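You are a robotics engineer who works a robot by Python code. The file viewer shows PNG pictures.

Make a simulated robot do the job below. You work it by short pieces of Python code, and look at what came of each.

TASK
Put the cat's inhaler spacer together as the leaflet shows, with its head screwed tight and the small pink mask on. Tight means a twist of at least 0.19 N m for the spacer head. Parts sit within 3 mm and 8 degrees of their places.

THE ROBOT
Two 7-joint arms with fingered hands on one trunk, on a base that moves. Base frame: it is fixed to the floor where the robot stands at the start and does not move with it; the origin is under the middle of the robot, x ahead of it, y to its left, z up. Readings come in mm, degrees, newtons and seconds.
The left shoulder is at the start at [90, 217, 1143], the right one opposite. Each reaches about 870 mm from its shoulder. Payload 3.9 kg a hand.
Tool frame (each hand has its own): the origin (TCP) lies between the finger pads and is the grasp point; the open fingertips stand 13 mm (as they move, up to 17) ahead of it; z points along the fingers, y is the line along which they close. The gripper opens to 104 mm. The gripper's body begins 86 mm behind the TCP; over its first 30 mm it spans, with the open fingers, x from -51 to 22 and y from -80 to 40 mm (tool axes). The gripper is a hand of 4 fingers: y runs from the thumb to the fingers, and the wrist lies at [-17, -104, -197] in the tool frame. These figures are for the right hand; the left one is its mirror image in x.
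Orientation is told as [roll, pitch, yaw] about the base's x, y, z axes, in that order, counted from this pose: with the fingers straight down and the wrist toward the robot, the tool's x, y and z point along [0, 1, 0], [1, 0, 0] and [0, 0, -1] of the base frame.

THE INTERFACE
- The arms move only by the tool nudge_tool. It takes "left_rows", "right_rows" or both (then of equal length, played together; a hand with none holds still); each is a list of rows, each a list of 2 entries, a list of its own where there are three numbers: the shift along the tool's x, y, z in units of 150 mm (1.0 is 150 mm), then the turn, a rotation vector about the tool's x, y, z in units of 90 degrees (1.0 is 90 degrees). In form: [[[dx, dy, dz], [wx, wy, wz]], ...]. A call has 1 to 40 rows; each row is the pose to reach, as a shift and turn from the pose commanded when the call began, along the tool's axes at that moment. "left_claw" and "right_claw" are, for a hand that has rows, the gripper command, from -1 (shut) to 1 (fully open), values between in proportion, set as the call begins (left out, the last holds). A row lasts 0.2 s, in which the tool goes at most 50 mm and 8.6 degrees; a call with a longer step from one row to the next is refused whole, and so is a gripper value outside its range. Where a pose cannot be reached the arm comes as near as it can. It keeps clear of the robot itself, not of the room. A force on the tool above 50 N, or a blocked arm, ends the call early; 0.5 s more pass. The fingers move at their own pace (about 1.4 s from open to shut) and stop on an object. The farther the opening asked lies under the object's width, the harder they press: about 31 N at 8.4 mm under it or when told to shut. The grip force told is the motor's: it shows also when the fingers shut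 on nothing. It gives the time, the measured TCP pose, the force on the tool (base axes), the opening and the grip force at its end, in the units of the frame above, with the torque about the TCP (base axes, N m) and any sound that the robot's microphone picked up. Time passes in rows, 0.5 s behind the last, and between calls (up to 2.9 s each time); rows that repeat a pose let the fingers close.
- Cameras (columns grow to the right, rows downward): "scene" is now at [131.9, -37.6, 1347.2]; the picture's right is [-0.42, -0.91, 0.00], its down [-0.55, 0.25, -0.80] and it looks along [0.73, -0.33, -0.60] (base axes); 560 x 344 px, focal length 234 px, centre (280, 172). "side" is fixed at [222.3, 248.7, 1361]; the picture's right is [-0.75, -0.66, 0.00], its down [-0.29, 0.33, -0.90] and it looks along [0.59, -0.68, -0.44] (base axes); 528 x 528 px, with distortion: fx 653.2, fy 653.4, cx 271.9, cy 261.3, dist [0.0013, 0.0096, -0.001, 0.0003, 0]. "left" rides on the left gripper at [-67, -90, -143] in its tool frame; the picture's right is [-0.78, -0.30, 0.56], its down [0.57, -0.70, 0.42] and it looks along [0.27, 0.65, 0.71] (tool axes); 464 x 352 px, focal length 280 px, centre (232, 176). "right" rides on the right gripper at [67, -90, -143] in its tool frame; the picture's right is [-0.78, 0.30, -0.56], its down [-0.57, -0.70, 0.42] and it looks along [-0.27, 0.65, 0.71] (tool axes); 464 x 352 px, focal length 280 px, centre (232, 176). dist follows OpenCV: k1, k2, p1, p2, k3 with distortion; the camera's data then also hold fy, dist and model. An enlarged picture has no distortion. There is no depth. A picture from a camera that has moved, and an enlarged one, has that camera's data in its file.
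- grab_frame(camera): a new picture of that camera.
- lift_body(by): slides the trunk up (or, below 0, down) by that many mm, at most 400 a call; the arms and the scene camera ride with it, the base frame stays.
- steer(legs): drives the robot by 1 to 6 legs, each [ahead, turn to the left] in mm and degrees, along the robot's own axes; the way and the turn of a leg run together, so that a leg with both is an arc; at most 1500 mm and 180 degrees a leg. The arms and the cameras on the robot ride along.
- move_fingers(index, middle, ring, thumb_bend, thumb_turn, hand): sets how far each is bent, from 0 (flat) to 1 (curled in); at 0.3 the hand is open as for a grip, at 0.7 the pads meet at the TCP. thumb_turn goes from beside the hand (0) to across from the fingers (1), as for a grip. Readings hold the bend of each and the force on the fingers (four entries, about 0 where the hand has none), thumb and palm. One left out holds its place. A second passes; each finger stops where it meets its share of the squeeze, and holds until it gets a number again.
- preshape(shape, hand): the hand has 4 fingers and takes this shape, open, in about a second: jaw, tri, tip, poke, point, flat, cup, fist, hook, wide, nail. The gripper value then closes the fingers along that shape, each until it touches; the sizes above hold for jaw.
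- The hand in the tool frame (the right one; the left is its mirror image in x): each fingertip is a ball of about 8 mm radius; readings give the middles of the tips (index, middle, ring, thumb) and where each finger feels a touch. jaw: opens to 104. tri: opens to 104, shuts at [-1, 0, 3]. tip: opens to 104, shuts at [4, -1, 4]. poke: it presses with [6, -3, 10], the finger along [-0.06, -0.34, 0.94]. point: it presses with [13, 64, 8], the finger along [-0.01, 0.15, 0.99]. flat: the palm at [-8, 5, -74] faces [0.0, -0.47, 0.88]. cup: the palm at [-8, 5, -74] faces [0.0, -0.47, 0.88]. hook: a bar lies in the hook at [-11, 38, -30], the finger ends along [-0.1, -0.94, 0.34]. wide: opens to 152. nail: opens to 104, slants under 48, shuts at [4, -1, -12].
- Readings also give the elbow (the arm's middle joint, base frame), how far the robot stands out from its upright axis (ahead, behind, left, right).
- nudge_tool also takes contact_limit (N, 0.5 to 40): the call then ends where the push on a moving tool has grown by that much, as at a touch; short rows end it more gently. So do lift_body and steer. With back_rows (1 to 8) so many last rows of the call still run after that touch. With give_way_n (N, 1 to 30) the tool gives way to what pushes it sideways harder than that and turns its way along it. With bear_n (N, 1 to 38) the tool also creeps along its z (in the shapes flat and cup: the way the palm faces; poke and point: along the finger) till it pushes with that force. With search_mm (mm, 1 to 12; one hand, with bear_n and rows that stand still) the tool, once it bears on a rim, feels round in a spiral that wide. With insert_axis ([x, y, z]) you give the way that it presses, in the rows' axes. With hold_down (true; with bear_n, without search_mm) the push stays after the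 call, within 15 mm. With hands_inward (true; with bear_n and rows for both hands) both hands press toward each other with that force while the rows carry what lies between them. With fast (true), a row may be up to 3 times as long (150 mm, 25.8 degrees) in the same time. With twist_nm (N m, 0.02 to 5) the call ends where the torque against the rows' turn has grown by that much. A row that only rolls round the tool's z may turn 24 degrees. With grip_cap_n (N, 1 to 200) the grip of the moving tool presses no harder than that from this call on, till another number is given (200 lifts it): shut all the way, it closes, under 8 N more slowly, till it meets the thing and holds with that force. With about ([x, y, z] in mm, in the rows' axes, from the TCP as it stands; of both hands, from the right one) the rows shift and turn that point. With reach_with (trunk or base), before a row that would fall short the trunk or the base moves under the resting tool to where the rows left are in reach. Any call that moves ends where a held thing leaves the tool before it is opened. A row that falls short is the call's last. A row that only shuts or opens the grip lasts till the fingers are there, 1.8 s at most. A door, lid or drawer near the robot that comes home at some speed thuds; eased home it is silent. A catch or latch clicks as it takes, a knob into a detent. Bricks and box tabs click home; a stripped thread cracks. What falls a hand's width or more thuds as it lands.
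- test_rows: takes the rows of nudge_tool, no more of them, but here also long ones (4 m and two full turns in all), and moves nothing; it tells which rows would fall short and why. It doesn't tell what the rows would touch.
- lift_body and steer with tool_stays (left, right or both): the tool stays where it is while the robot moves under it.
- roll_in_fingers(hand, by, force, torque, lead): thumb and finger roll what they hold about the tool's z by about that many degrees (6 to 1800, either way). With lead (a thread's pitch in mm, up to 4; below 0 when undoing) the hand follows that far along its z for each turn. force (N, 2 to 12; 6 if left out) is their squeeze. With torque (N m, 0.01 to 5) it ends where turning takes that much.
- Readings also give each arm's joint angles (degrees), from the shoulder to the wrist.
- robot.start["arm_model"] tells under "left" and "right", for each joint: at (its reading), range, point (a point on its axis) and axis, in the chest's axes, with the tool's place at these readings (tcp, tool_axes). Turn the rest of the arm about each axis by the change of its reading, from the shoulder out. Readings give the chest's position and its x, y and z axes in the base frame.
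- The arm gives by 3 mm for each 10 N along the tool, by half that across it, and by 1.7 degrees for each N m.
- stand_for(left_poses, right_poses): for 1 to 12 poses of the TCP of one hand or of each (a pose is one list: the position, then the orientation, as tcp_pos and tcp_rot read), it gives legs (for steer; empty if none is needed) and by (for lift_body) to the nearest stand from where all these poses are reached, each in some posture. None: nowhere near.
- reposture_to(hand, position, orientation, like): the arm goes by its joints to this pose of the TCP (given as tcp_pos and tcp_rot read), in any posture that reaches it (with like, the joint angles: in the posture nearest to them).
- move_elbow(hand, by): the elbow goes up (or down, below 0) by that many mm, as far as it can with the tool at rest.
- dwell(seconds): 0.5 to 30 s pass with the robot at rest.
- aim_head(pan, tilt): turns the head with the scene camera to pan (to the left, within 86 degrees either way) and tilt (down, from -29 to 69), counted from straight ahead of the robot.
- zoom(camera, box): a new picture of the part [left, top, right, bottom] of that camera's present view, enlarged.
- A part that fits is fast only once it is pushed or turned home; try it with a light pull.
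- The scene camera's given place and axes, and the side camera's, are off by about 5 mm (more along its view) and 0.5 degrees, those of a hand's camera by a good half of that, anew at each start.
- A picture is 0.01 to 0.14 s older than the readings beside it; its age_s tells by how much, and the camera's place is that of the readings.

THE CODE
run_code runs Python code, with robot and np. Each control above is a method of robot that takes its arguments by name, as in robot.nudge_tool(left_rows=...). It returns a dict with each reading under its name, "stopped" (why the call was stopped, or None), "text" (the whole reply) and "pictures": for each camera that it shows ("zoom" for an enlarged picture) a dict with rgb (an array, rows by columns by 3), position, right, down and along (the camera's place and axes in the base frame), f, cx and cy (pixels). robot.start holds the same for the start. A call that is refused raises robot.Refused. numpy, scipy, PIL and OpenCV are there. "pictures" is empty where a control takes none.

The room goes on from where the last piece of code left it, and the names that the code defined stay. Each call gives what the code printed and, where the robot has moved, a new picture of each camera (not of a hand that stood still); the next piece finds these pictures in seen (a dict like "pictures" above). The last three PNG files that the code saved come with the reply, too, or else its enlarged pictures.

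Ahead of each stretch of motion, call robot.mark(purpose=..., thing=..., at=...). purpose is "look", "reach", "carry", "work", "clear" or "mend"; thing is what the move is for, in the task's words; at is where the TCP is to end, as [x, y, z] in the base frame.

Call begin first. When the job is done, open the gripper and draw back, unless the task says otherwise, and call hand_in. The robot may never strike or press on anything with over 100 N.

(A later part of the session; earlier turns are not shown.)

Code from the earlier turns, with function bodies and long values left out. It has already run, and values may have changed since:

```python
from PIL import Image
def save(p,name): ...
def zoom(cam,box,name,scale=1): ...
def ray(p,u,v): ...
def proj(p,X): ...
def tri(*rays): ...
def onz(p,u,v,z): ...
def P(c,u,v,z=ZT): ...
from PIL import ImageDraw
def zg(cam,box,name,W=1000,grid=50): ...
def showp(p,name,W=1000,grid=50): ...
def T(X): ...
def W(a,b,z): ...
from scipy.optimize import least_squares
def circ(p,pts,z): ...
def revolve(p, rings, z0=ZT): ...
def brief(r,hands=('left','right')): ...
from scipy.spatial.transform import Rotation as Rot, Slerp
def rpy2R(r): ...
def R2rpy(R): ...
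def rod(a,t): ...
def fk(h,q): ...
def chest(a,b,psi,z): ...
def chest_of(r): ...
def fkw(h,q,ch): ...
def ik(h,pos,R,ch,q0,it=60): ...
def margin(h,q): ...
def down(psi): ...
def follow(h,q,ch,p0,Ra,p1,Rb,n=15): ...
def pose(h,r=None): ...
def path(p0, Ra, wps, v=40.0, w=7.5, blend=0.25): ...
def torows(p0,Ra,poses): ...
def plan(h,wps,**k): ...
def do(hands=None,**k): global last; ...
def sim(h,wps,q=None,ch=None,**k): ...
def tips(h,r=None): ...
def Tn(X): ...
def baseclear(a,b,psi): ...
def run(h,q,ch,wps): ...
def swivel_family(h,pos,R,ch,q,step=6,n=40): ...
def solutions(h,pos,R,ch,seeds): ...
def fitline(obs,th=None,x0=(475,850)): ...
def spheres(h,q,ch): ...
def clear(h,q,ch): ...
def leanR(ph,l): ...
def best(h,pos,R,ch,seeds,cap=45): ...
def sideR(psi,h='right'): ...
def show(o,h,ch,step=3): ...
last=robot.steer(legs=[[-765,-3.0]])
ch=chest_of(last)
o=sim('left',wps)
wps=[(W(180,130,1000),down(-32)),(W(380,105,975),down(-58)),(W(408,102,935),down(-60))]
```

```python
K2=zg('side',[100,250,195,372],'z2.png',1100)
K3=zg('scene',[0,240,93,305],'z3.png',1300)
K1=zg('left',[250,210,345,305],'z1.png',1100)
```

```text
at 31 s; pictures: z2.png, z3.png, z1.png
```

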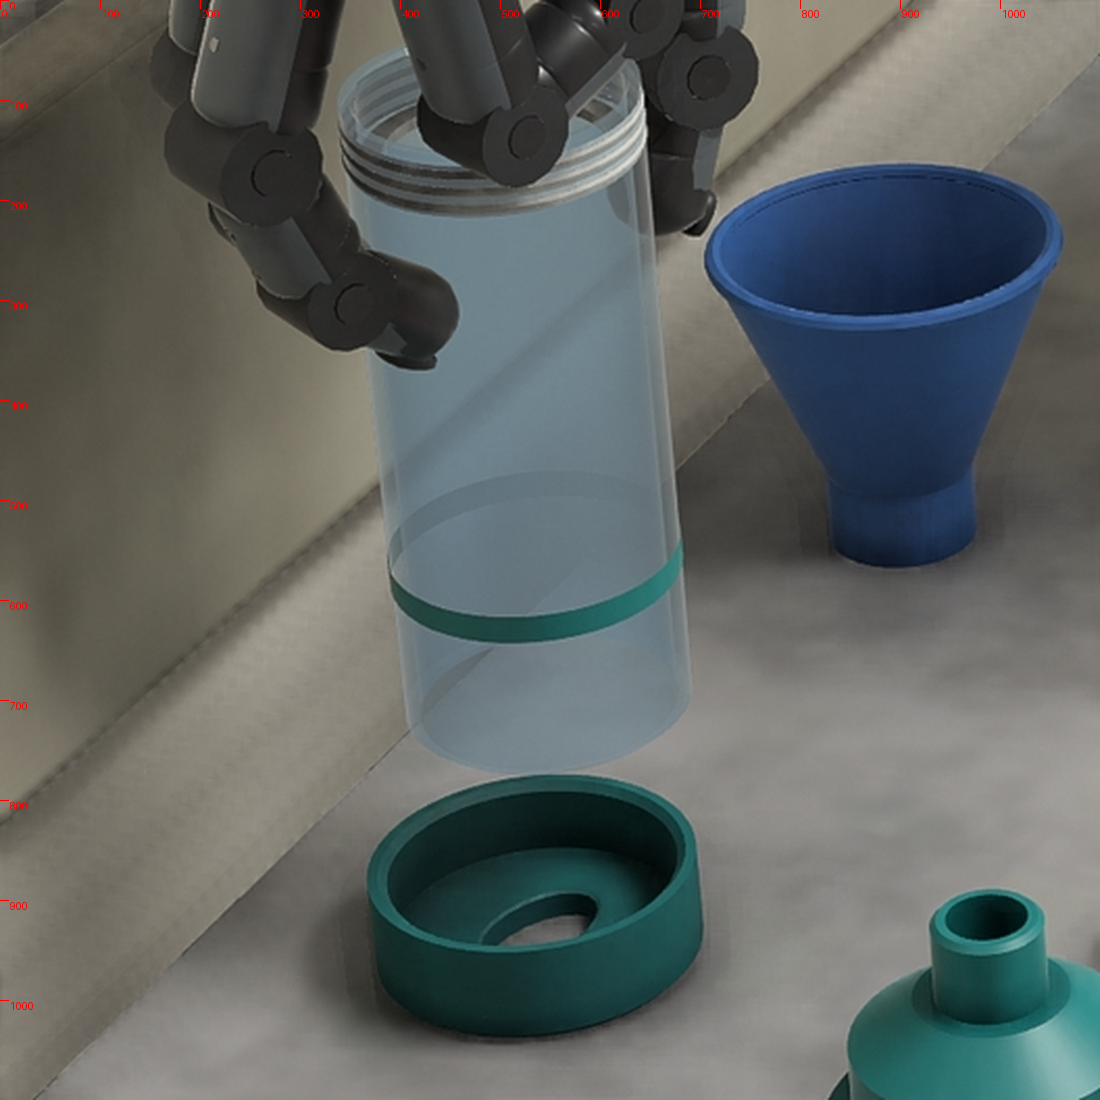

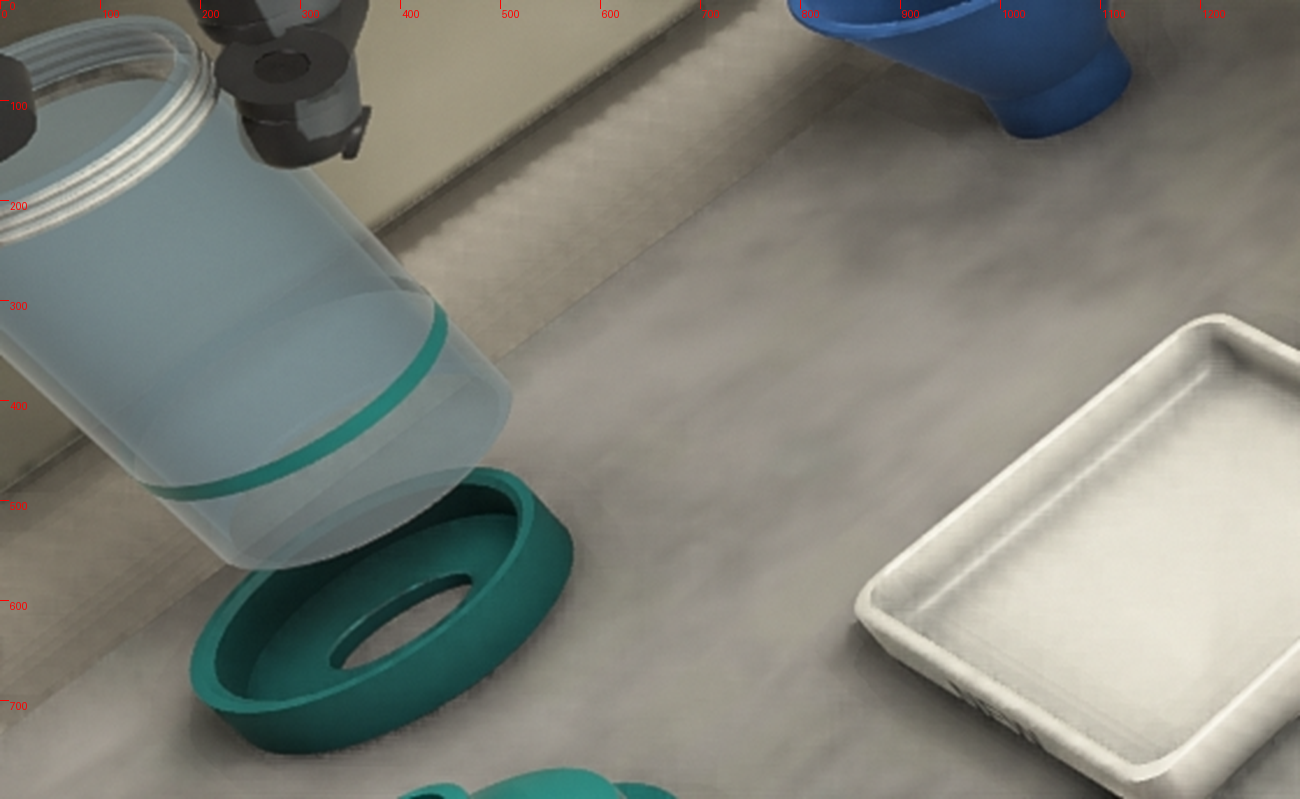

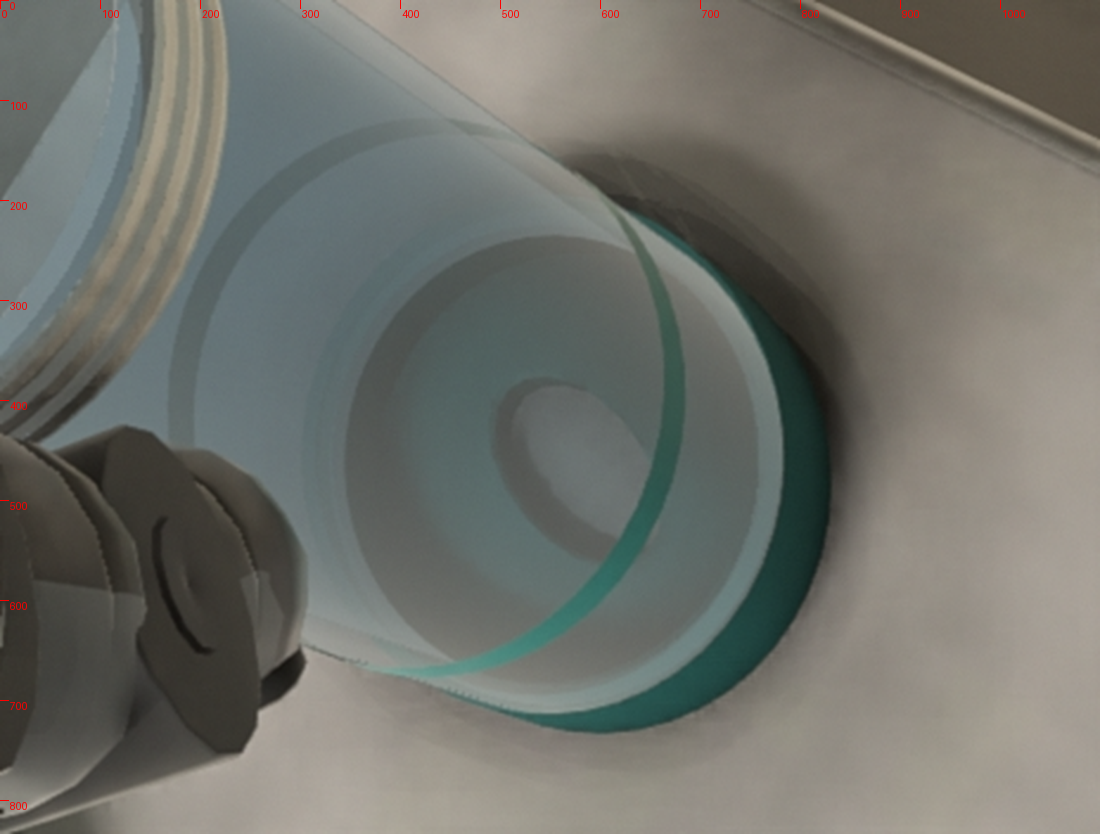

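```python
def ring_res(p,pts,c,n,r,off=(0,0)):
    # image distance (in mm at the ring) from points to the projected ring
    n=n/np.linalg.norm(n); u=np.cross(n,[1,0,0.]); u/=np.linalg.norm(u); v=np.cross(n,u)
    t=np.linspace(0,2*np.pi,361); X=c+r*(np.outer(np.cos(t),u)+np.outer(np.sin(t),v))
    sc=((c-p['position'])@p['along'])/p['f']; U=proj(p,X)+np.array(off)/sc; out=[]
    for q in np.array(pts,float):
        i=np.argmin(((U[:-1]-q)**2).sum(1)); d=U[i+1]-U[i-1 if i else -2]; d/=np.linalg.norm(d)
        out.append((d[0]*(q-U[i])[1]-d[1]*(q-U[i])[0])*sc)
    return out
def edge_res(p,pts,c,n,r):
    n=n/np.linalg.norm(n); out=[]
    for q in pts:
        o,d=ray(p,*q); m=np.cross(d,n); m/=np.linalg.norm(m); out.append(abs((c-o)@m)-r)
    return out
def shifted(p,off,dist):
    q=dict(p); q['position']=p['position']+off[0]*p['right']+off[1]*p['down']; return q
obs={'L':dict(tb=[(690,250),(750,330),(783,450),(765,560),(700,655),(620,703),(550,713)],gl=[(655,265),(685,380),(665,500),(610,595),(520,655),(420,676)],bb=[(790,340),(831,480),(805,600),(740,680),(670,722),(600,733)],e=[(340,0),(560,163),(305,645)]),
 'S':dict(tb=[(412,728),(450,757),(520,772),(600,762),(660,735),(690,700)],gl=[(394,600),(440,632),(515,642),(600,628),(660,595),(683,565)],bt=[(367,885),(400,830),(470,790),(570,773),(660,790),(696,835),(670,890),(600,935),(500,952),(410,935)],bb=[(385,995),(440,1026),(520,1036),(610,1018),(680,975),(703,930)],e=[(352,220),(378,460),(404,680),(652,190),(676,480),(690,660)]),
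 'C':dict(tb=[(235,563),(270,570),(330,559),(400,526),(470,470),(505,425),(513,398)],gl=[(165,497),(200,501),(270,487),(350,445),(415,390),(447,335)],bt=[(190,672),(205,625),(250,573),(490,466),(528,485),(534,520),(490,590),(400,660),(300,705),(240,713)],bb=[(265,750),(310,754),(400,725),(480,675),(550,603),(574,550)],e=[(0,357),(100,445),(200,535),(315,170),(400,265),(480,358)])}
cams={'L':K1,'S':K2,'C':K3}
p,R=pose('left')
def f(x):
    tb=x[:3]; n=np.array([x[3],x[4],1]); n/=np.linalg.norm(n); bb=x[5:8]; o=[]
    for k,cam in cams.items():
        cam=cam if k=='L' else shifted(cam,x[12:14] if k=='S' else x[14:16],0); ob=obs[k]
        o+=ring_res(cam,ob['tb'],tb,n,x[8])+ring_res(cam,ob['gl'],tb+n*x[9],n,x[8]+.15)+edge_res(cam,ob['e'],tb,n,x[8])
        o+=ring_res(cam,ob['bb'],bb,np.array([0,0,1.]),x[10])
        if 'bt' in ob: o+=ring_res(cam,ob['bt'],bb+[0,0,x[11]],np.array([0,0,1.]),x[10])
    return np.r_[o,x[12:16]*0.03]
x0=np.r_[p+[0,0,-102],0,0,931,-268,787,25,25,28,17,0,0,0,0]
s=least_squares(f,x0,loss='soft_l1',f_scale=0.3); x=s.x
np.set_printoptions(precision=2,suppress=True)
print('tube bottom',x[:3],'tilt deg',np.degrees(x[3:5]),'base',x[5:8],'r',x[8:12],'offs',x[12:],'rms',np.sqrt(np.mean(s.fun**2)),np.abs(s.fun).max())
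print('tube bottom in tool',R.T@(x[:3]-p),'delta',x[5:8]-x[:3])
FIT=x.copy()
```

```text
tube bottom [ 927.31 -275.92  844.31] tilt deg [-0.66  0.5 ] base [ 921.47 -264.2   803.26] r [23.89 25.04 27.48 16.26] offs [ 2.22 -9.7  -2.84  4.66] rms 0.35806578385664767 1.302286811558384
tube bottom in tool [-3.64 -4.31 89.18] delta [ -5.84  11.72 -41.05]
at 31 s; pictures: none, as the robot has not moved
```

```python
def g(x): return np.r_[f(x),(x[7]-787)*0.5,(x[2]-(p[2]-102))*0.3]
s=least_squares(g,x0,loss='soft_l1',f_scale=0.3); x=s.x
print('tube bottom',x[:3],'tilt deg',np.degrees(x[3:5]),'base',x[5:8],'r',x[8:12],'offs',x[12:],'rms',np.sqrt(np.mean(s.fun**2)))
print(s.fun)
print('tube bottom in tool',R.T@(x[:3]-p),'delta',x[5:8]-x[:3])
def overlay(cam,rings,name,draw=None):
    im=Image.fromarray(cam['rgb']); d=ImageDraw.Draw(im)
    for c,n,r in rings:
        n=np.array(n,float)/np.linalg.norm(n); u=np.cross(n,[1,0,0.]); u/=np.linalg.norm(u); v=np.cross(n,u)
        t=np.linspace(0,2*np.pi,73); U=proj(draw or cam,c+r*(np.outer(np.cos(t),u)+np.outer(np.sin(t),v)))
        for a_,b_ in U: d.ellipse([a_-1.5,b_-1.5,a_+1.5,b_+1.5],fill=(255,0,0))
    im.save(name)
n=np.array([x[3],x[4],1]); up=np.array([0,0,1.])
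rings=[(x[:3],n,x[8]),(x[:3]+n*x[9],n,x[8]),(x[:3]+n*119,n,x[8]),(x[5:8],up,x[10]),(x[5:8]+up*x[11],up,x[10])]
overlay(K1,rings,'z1.png'); overlay(K2,rings,'z2.png',shifted(K2,x[12:14],0)); overlay(K3,rings,'z3.png',shifted(K3,x[14:16],0))
```

```text
tube bottom [ 925.19 -272.06  832.06] tilt deg [-0.69  0.57] base [ 919.44 -260.33  790.65] r [24.05 25.27 27.64 16.4 ] offs [ 1.56  3.19 -0.39 15.91] rms 0.4787813970836172
[ 1.47  0.3  -0.09 -0.11  0.03  0.34  0.46  0.05 -0.46 -0.74 -0.39 -0.37
  0.47  1.04  0.85  0.72  0.51 -0.04 -0.06 -0.14  0.39  0.58 -0.07 -0.29
 -0.08 -0.08 -0.03 -0.09  0.38  0.03 -0.24 -0.33 -0.46  0.01 -0.04  0.07
 -0.19  0.01 -0.1  -0.31  0.5   0.25  0.33  0.18  0.07  0.19 -0.35 -1.43
 -0.82 -0.12  0.78  0.4  -0.69 -0.09  0.02  0.11 -0.4   0.13  0.48  0.4
 -0.09 -0.01 -0.07 -0.31  0.22  0.94  0.71  0.46  0.17  0.   -0.19 -0.19
  0.34 -0.24 -1.2  -0.17 -0.07 -0.46 -0.8  -1.06 -0.33 -0.06  0.17  0.01
  0.09 -0.1   0.11 -0.04 -0.19  0.06  0.11  0.05  0.1  -0.01  0.48  1.82
  0.17]
tube bottom in tool [ -1.05  -0.79 101.44] delta [ -5.75  11.73 -41.41]
at 31 s; pictures: z1.png, z2.png, z3.png
```

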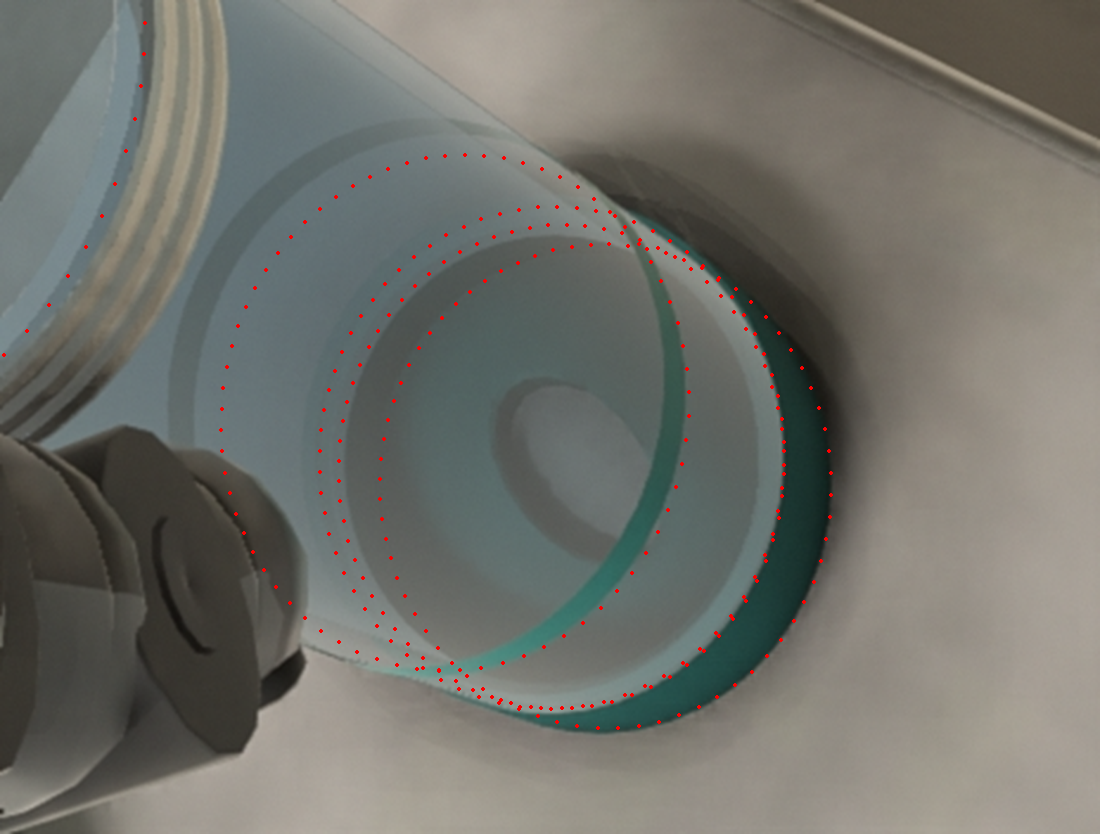

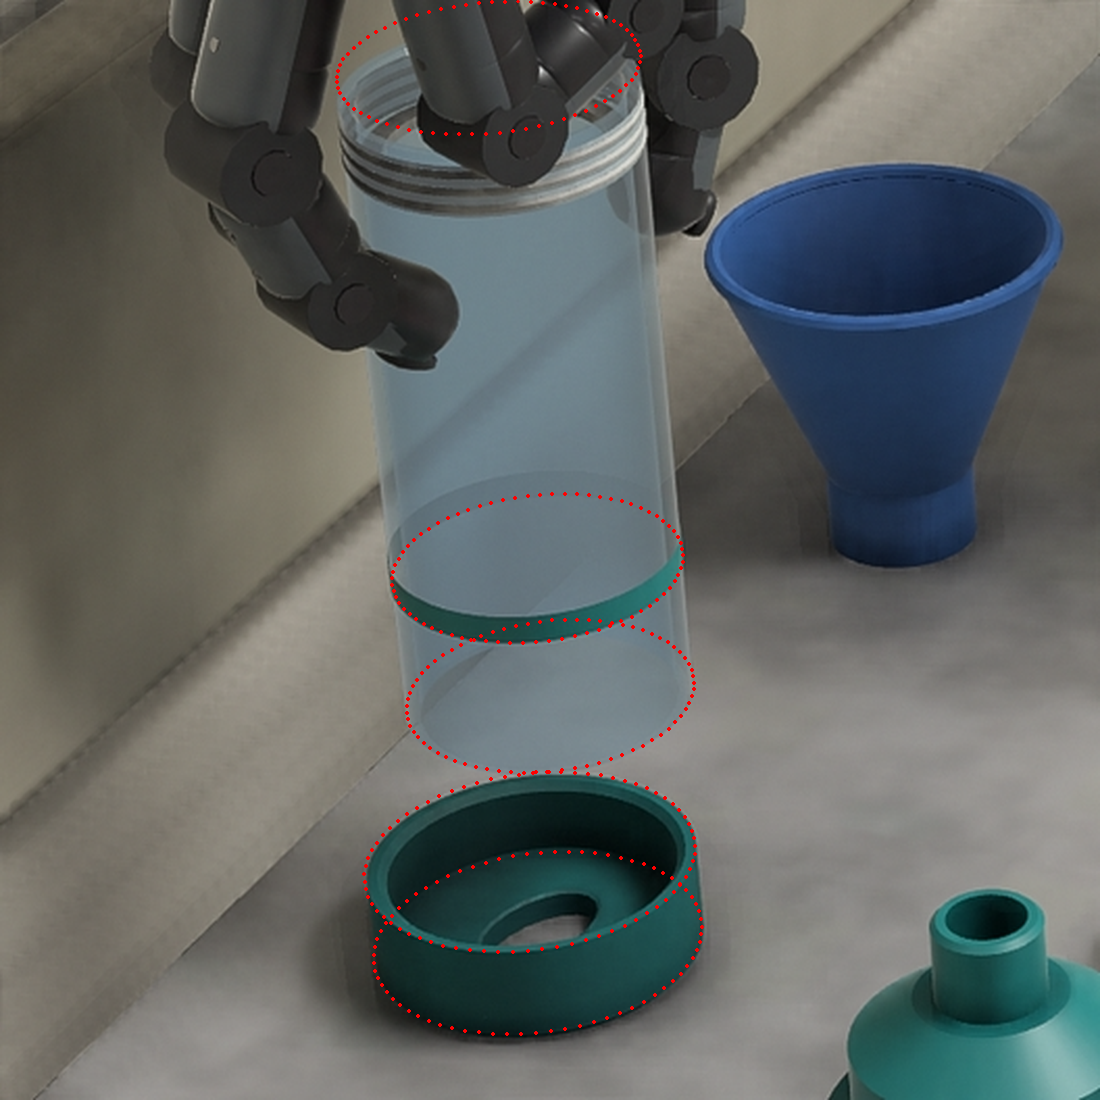

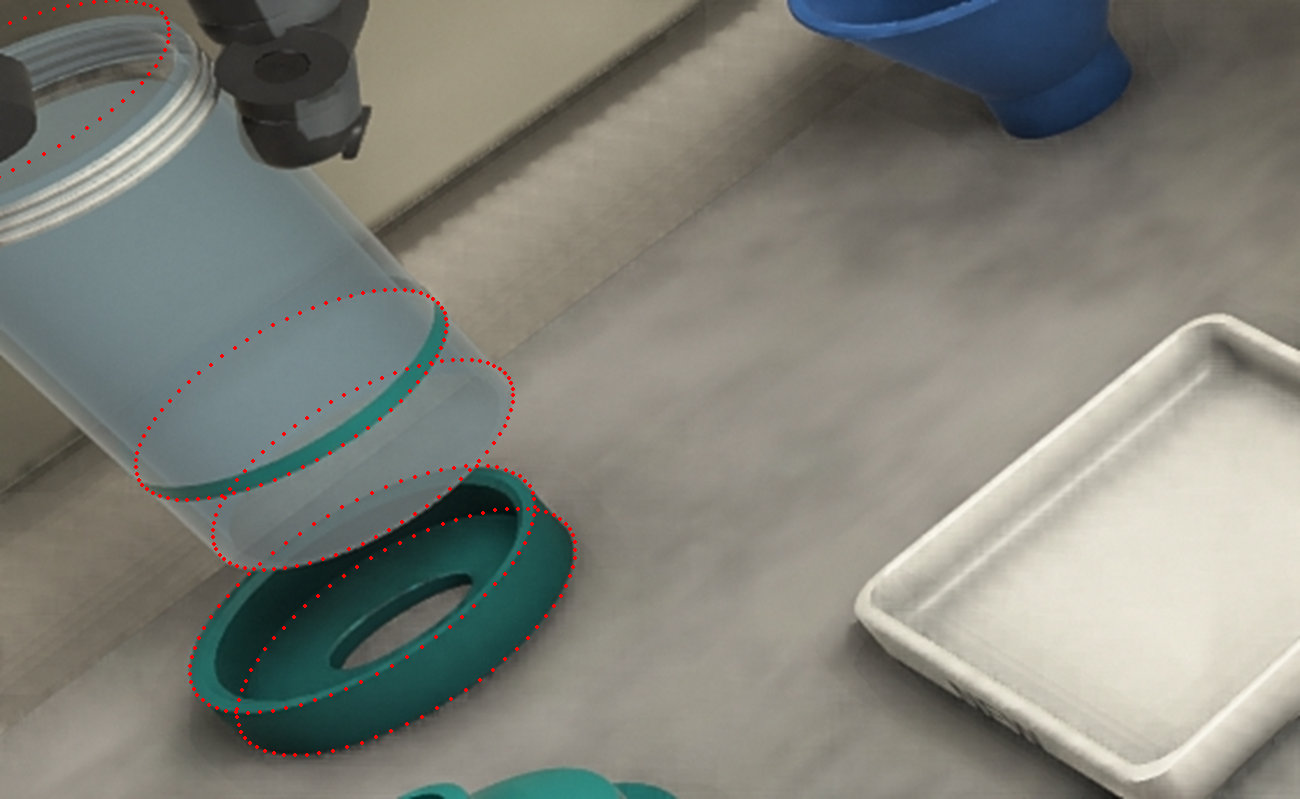

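```python
n=np.array([FIT[3],FIT[4],1]); n/=np.linalg.norm(n)
dR=Rot.from_rotvec(np.cross(n,[0,0,1.])).as_matrix()
p,R=pose('left'); tb=p+R@np.array([-2.5,-2.5,94]); tb_new=tb+np.array([-5.8,11.7,-20.5])
R2=dR@R; p2=tb_new-dR@(tb-p)
do(left_rows=plan('left',[(p2,R2)],v=12))
K2=zg('side',[100,280,195,375],'z2.png',1100)
K3=zg('scene',[0,250,93,307],'z3.png',1300)
K1=zg('left',[250,210,345,305],'z1.png',1100)
```

```text
t 32.5 stopped None robot [117.1, -303.3, -70.3] T [-347.46 -179.71] psi 93.0 chest z 1183.5
left tcp [918.5, -260.9, 913.2] T [408.22  90.44 913.2 ] rot [0.9, -0.5, 82.7] F [0.3, -0.2, -0.4] M [-0.02, 0.03, -0.02] w 36.1 g 19.8 ff [9.9, 9.7, 0.1, 0.0, 18.8, 0.0]
   q [36.5, 109.8, -80.4, 60.9, -84.9, 80.6, -64.2] elbow T [ 145.12  -59.29 1263.2 ]
  >> left joints allow a turn about the tool's z of: [80.0, -40.0]
at 33 s; pictures: scene, left, side, z2.png, z3.png, z1.png
```

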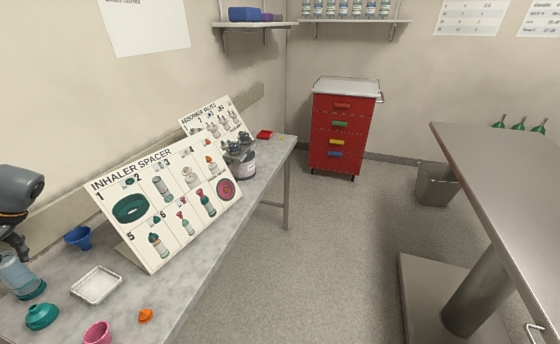

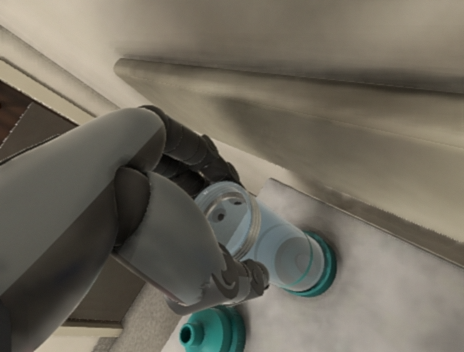

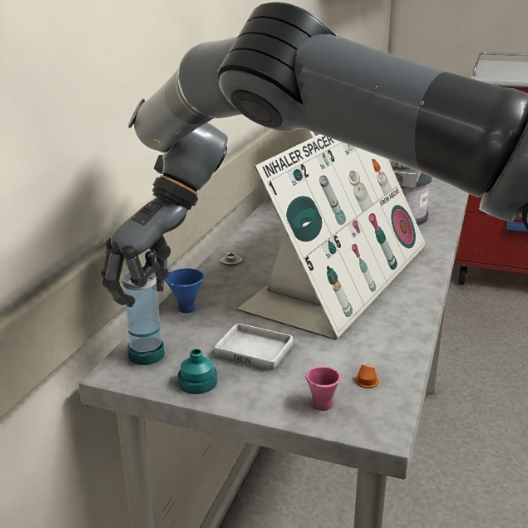

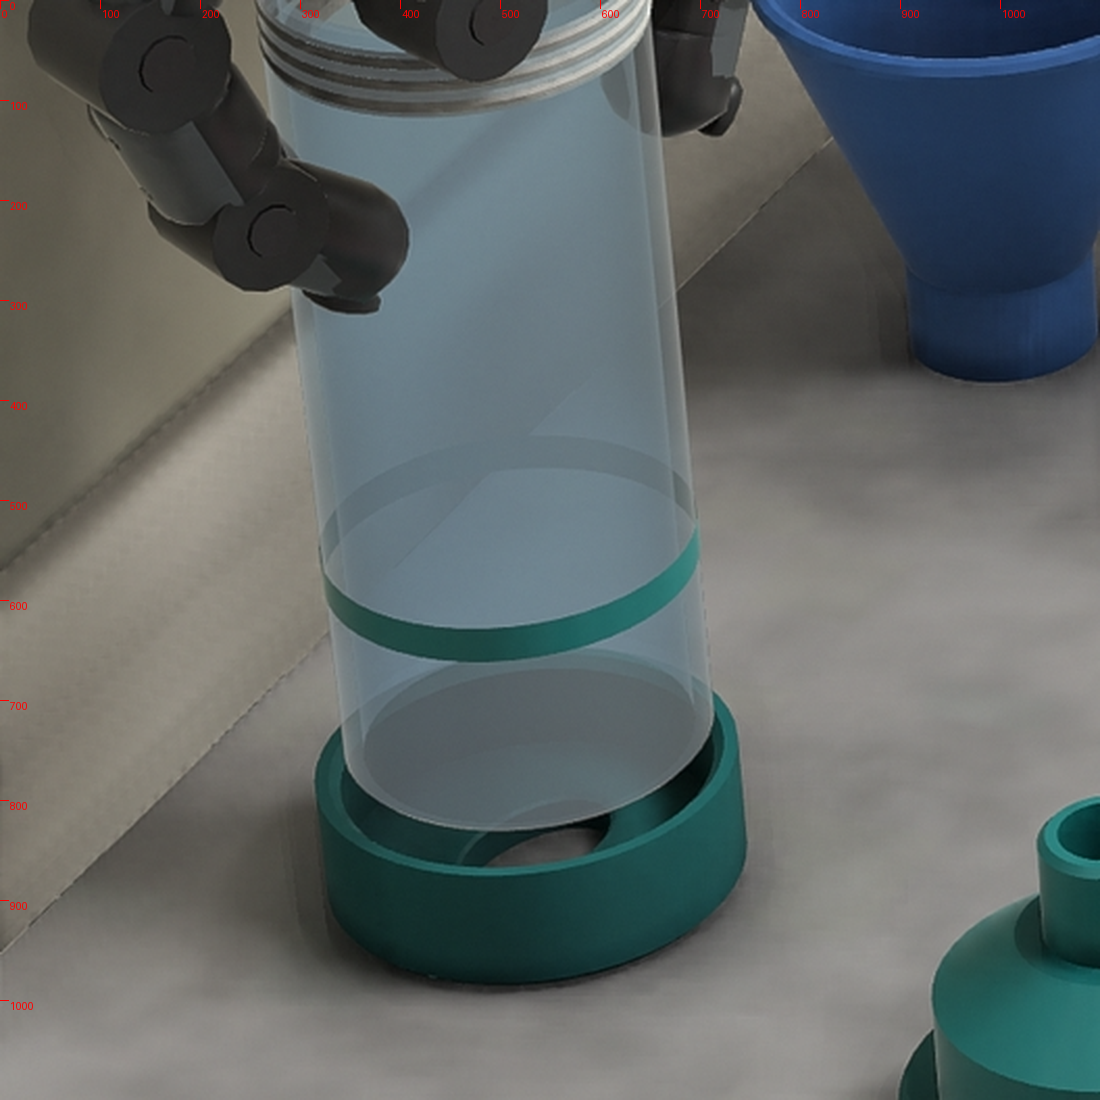

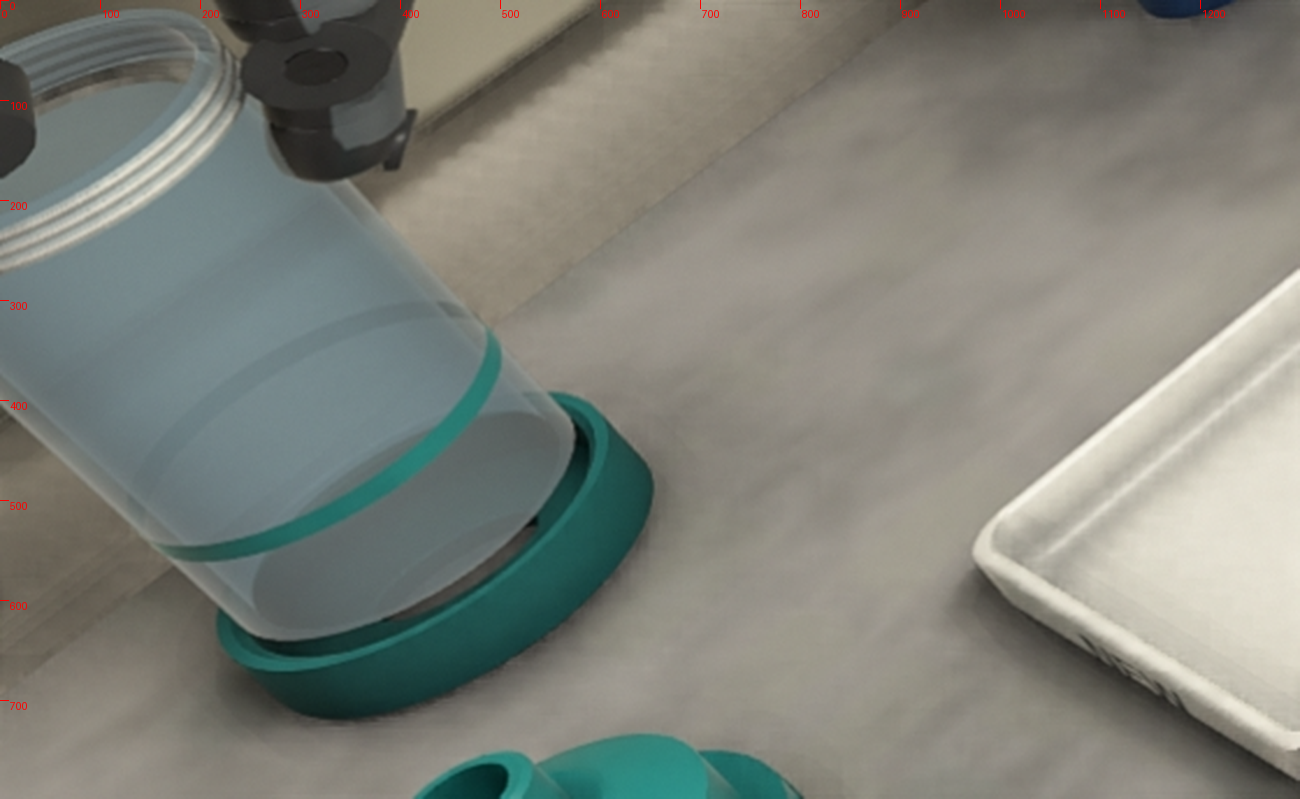

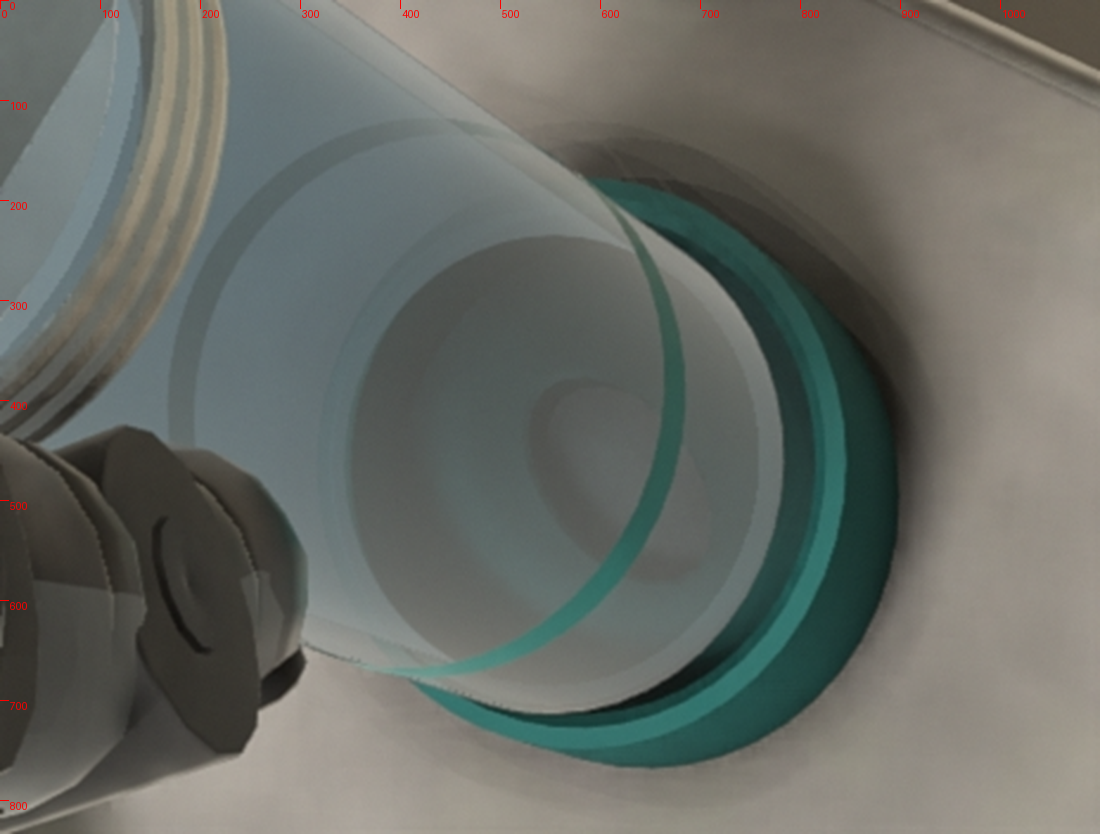

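```python
obs={'L':dict(tb=[(690,250),(750,330),(783,450),(765,560),(700,655),(620,703),(550,713)],gl=[(655,265),(685,380),(665,500),(610,595),(520,655),(420,676)],bb=[(875,370),(898,500),(880,610),(820,700),(740,752),(650,768)],bt=[(610,178),(720,222),(810,325),(846,460),(822,600),(740,700),(640,743),(560,748),(480,727)],e=[(340,0),(560,163),(305,645)]),
 'S':dict(tb=[(347,768),(390,808),(480,831),(580,820),(660,785),(705,745),(715,715)],gl=[(328,605),(390,648),(480,661),(580,645),(660,605),(698,562)],bt=[(315,780),(330,740),(722,697),(738,730),(705,800),(620,852),(500,876),(400,866),(340,830)],bb=[(333,915),(390,965),(490,984),(600,970),(700,918),(746,850)],e=[(272,110),(312,480),(340,740),(657,100),(690,430),(712,680)]),
 'C':dict(tb=[(255,633),(295,641),(370,625),(450,583),(530,515),(568,465),(575,432)],gl=[(175,558),(215,561),(290,545),(380,497),(460,432),(500,365)],bt=[(217,625),(232,657),(280,672),(360,658),(460,608),(550,530),(600,462),(606,420),(570,392)],bb=[(290,708),(345,719),(450,693),(560,622),(630,548),(654,490)],e=[(0,403),(100,497),(230,612),(355,180),(460,300),(550,397)])}
cams={'L':K1,'S':K2,'C':K3}; p,R=pose('left')
s=least_squares(f,np.r_[p+[0,0,-94],0,0,921,-264,798,24,25,27.5,16.3,2,-5,-2,8],loss='soft_l1',f_scale=0.3); x=s.x
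print('tube bottom',x[:3],'tilt deg',np.degrees(x[3:5]),'base',x[5:8],'r',x[8:12],'offs',x[12:],'rms',np.sqrt(np.mean(s.fun**2)))
print('tube bottom in tool',R.T@(x[:3]-p),'delta',x[5:8]-x[:3])
```

```text
tube bottom [ 920.36 -264.76  823.33] tilt deg [ 0.5  -0.28] base [ 921.57 -264.51  802.1 ] r [23.98 25.5  27.46 16.61] offs [ 2.43 -9.14 -1.84  4.95] rms 0.29406648226293736
tube bottom in tool [-3.75 -4.37 89.78] delta [  1.21   0.25 -21.23]
at 33 s; pictures: none, as the robot has not moved
```

```python
robot.mark(purpose='work',thing='press the tube into the base',at=[919.6,-260.7,896])
p,R=pose('left'); pA=p.copy()
poses=[(p+[1.1,0.25,-2],R)]+[(p+[1.1,0.25,-z],R) for z in np.arange(4,23,2.)]
do(left_rows=torows(p,R,poses),contact_limit=12)
print(pose('left')[0]-pA,last['left_fingertips'])
K2=zg('side',[100,280,195,375],'z2.png',900)
```

```text
t 34.7 stopped stopped in row 8 (left hand): the force on the tool changed by as much as was asked; the commanded pose now lies on the row's line, as far along as the tool got robot [117.1, -303.3, -70.3] T [-347.46 -179.71] psi 93.0 chest z 1182.8
left tcp [921.6, -259.8, 907.7] T [411.5   90.62 907.7 ] rot [0.4, -0.3, 82.9] F [0.1, -0.5, 3.2] M [-0.04, 0.01, 0.0] w 36.4 g 20.3 ff [9.0, 11.2, 0.0, 0.0, 19.6, 0.0]
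   q [35.9, 108.9, -80.5, 59.9, -84.6, 79.6, -64.0] elbow T [ 147.33  -55.76 1257.  ]
  >> left joints allow a turn about the tool's z of: [80.0, -40.0]
  >> stopped in row 8 (left hand): the force on the tool changed by as much as was asked; the commanded pose now lies on the row's line, as far along as the tool got
[ 3.1  1.1 -5.5] [[-9.2, 26.5, 4.1], [11.0, 22.2, 1.3], [29.9, -3.6, -63.3], [0.6, -31.6, 3.4]]
at 35 s; pictures: scene, left, side, z2.png
```

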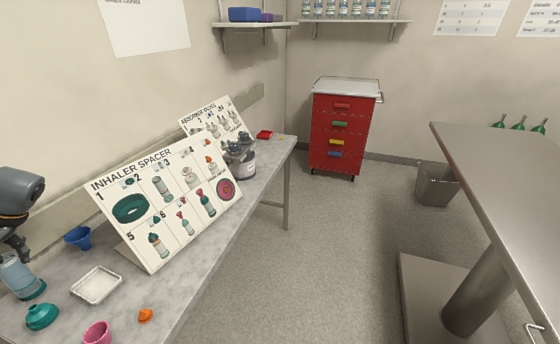

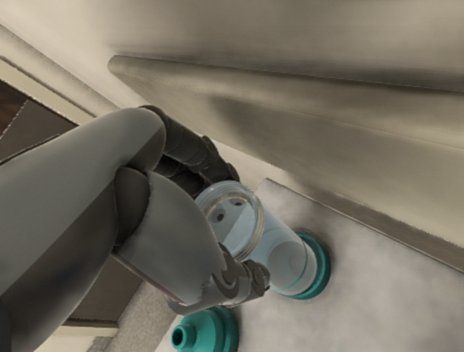

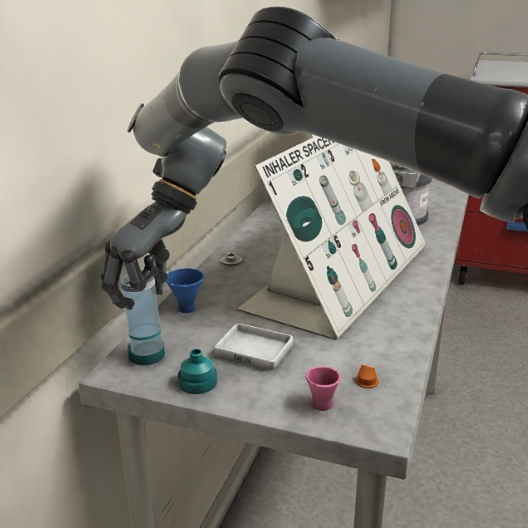

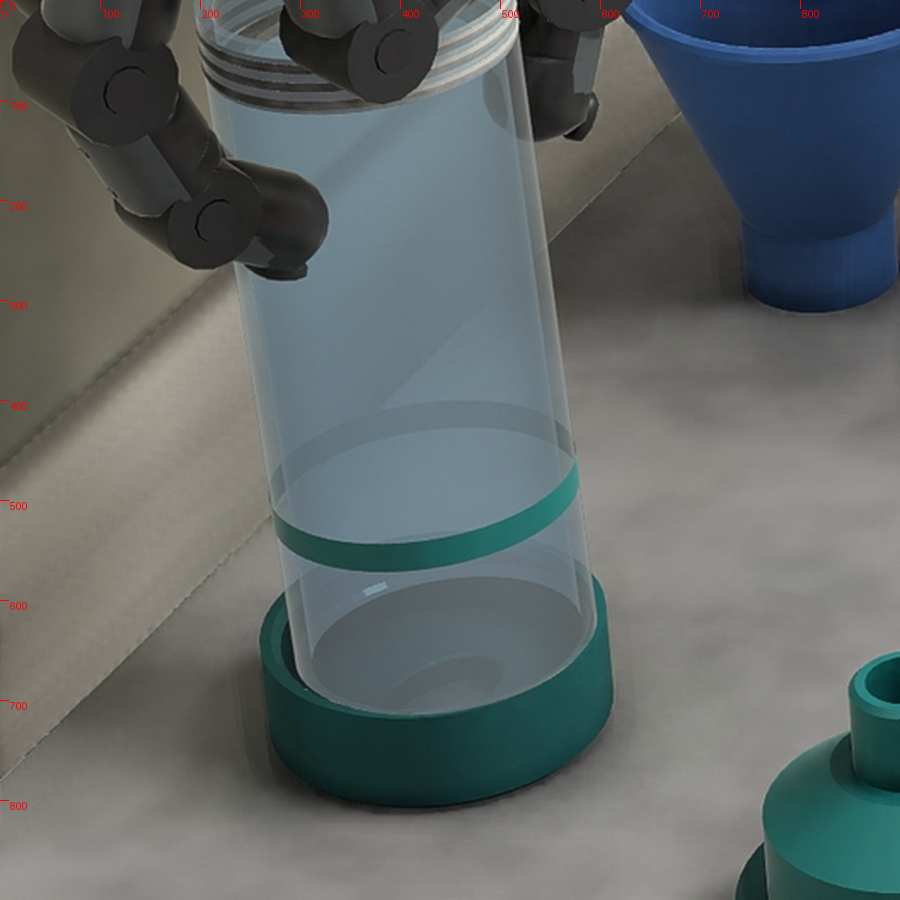

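```python
K2=zg('side',[100,280,195,375],'z2.png',1100)
K3=zg('scene',[0,250,93,307],'z3.png',1300)
K1=zg('left',[250,210,345,305],'z1.png',1100)
```

```text
at 35 s; pictures: z2.png, z3.png, z1.png
```

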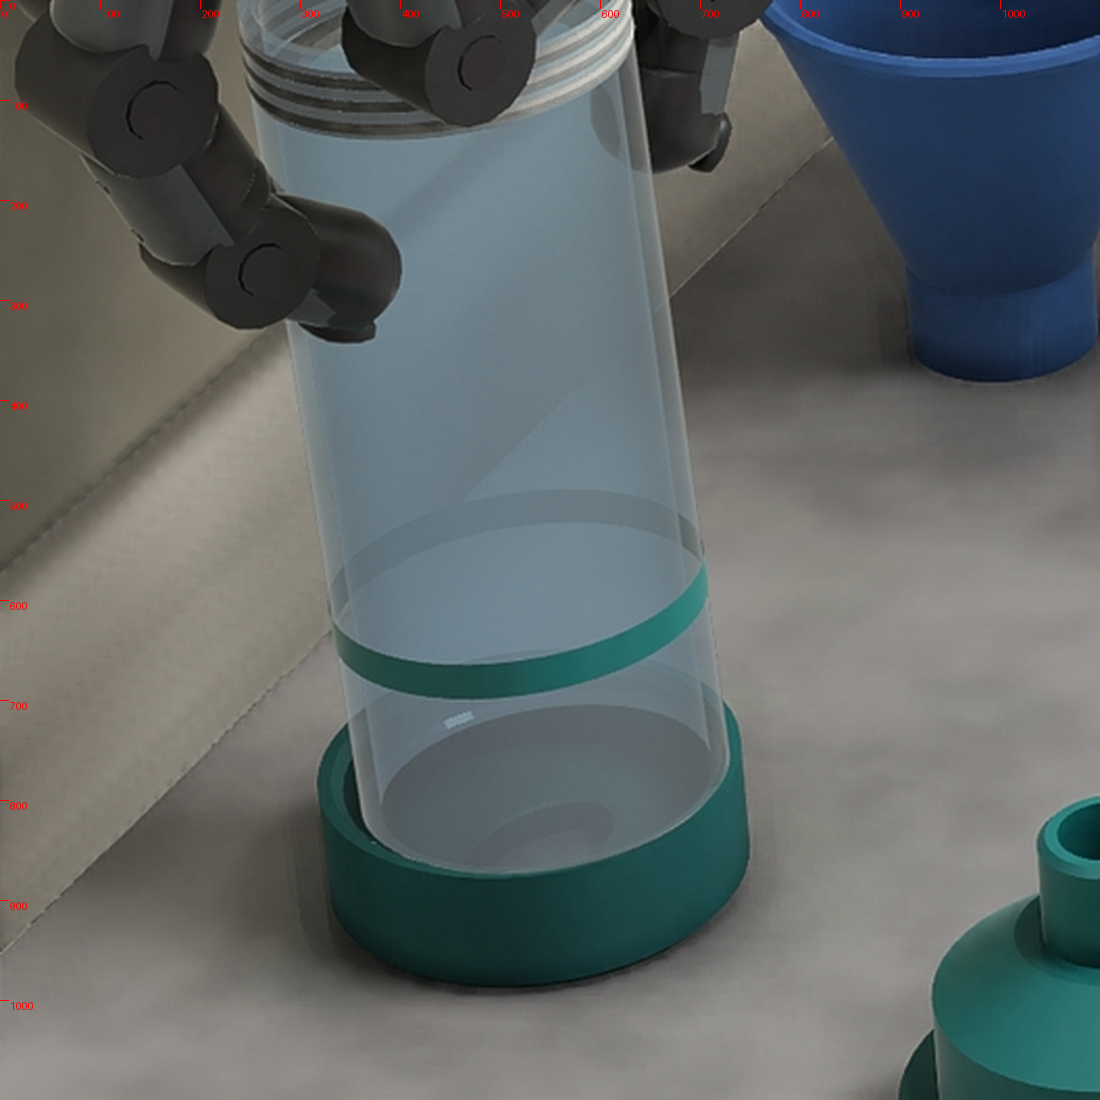

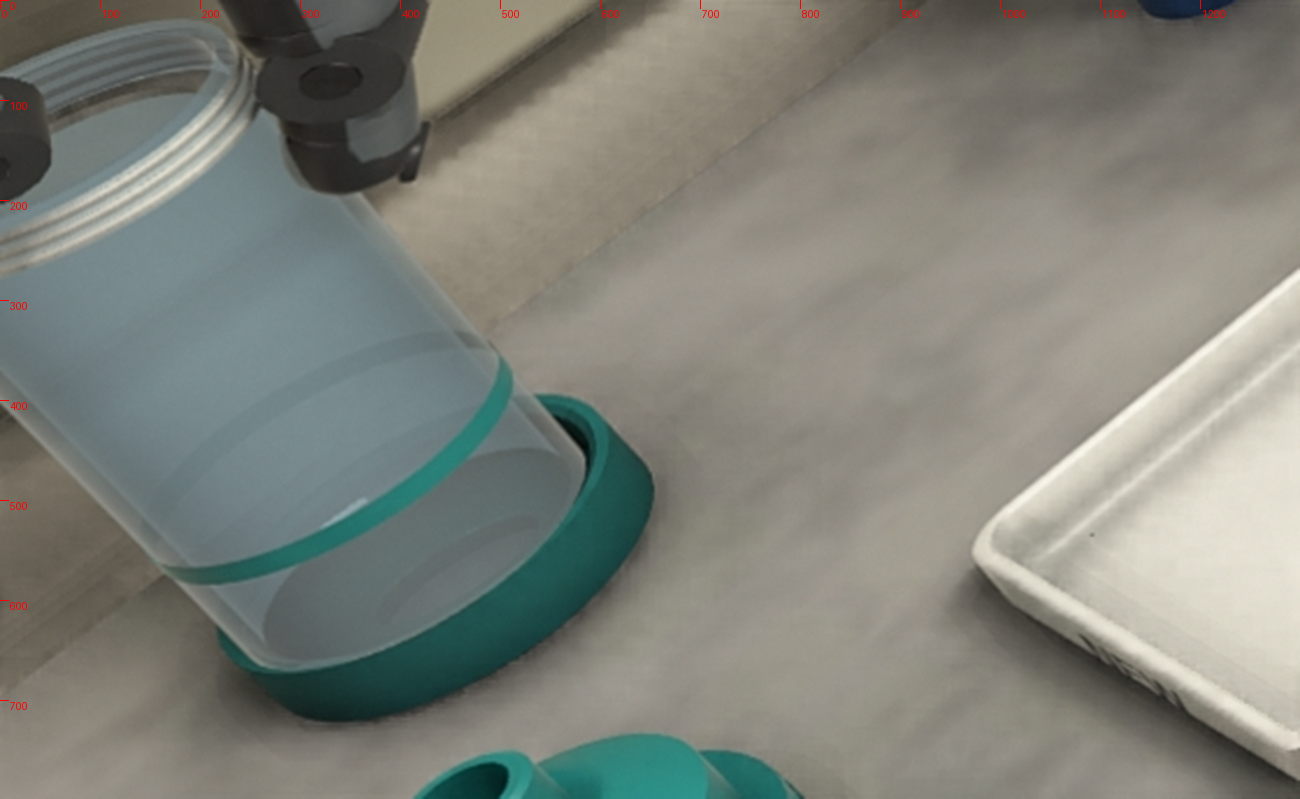

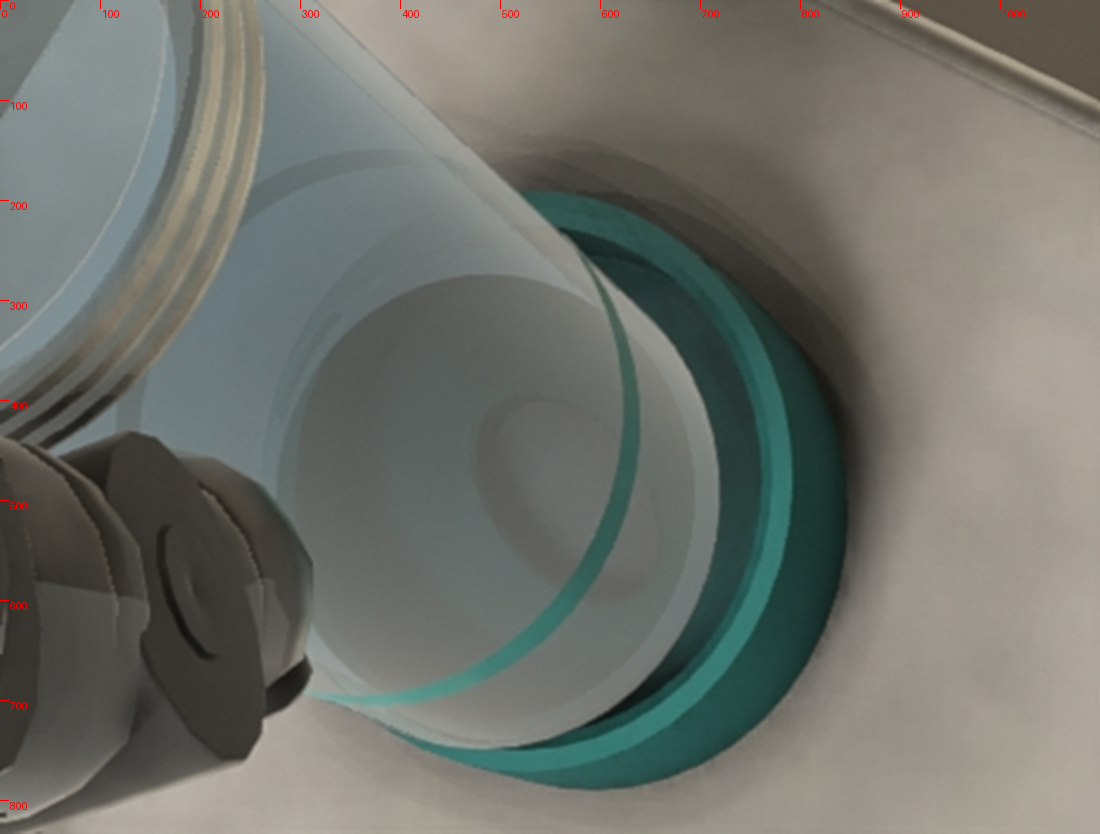

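```python
obs={'L':dict(tb=[(650,320),(700,400),(719,500),(700,600),(640,685),(560,738),(490,749)],gl=[(600,275),(632,360),(639,440),(615,550),(550,640),(470,690),(380,707)],bb=[(815,370),(847,500),(830,620),(770,720),(690,772),(600,790)],bt=[(545,191),(650,222),(745,315),(792,460),(775,600),(700,708),(600,763),(520,771),(440,753)],e=[(303,0),(500,173),(345,708)]),
 'S':dict(tb=[(364,828),(400,857),(490,874),(600,855),(680,815),(720,780),(730,750)],gl=[(338,650),(395,688),(480,699),(580,684),(660,646),(707,600)],bt=[(317,783),(332,740),(724,700),(740,735),(705,803),(620,855),(500,879),(400,868),(340,832)],bb=[(335,917),(392,967),(492,987),(602,972),(702,920),(749,852)],e=[(256,130),(316,530),(358,800),(645,120),(692,470),(726,720)]),
 'C':dict(tb=[(270,664),(305,668),(380,648),(460,605),(540,543),(578,495),(586,468)],gl=[(180,582),(215,585),(300,567),(390,520),(470,455),(513,390)],bt=[(219,632),(234,660),(280,674),(360,660),(460,610),(550,533),(600,466),(607,424),(570,395)],bb=[(290,711),(345,722),(450,696),(560,625),(630,551),(655,493)],e=[(0,392),(100,503),(240,640),(370,200),(470,325),(560,425)])}
cams={'L':K1,'S':K2,'C':K3}; p,R=pose('left')
s=least_squares(f,np.r_[p+[0,0,-90],0,0,921,-264,802,24,25,27.5,16.3,2,-9,-2,5],loss='soft_l1',f_scale=0.3); x=s.x
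print('tube bottom',x[:3],'tilt deg',np.degrees(x[3:5]),'base',x[5:8],'r',x[8:12],'offs',x[12:],'rms',np.sqrt(np.mean(s.fun**2)))
print('tube bottom in tool',R.T@(x[:3]-p),'delta',x[5:8]-x[:3], 'axis in tool',np.degrees(R.T@[x[3],x[4],1]))
print(robot.dwell.__doc__ if hasattr(robot.dwell,'__doc__') else '')
```

```text
tube bottom [ 917.   -263.15  816.71] tilt deg [ 4.65 -0.86] base [ 921.47 -263.93  800.39] r [23.97 24.88 27.51 16.64] offs [ 1.9  -7.81 -1.55  6.15] rms 0.3055154195224507
tube bottom in tool [ 3.51 -4.36 90.99] delta [  4.47  -0.78 -16.32] axis in tool [ -4.33   0.02 -57.33]
None
at 35 s; pictures: none, as the robot has not moved
```

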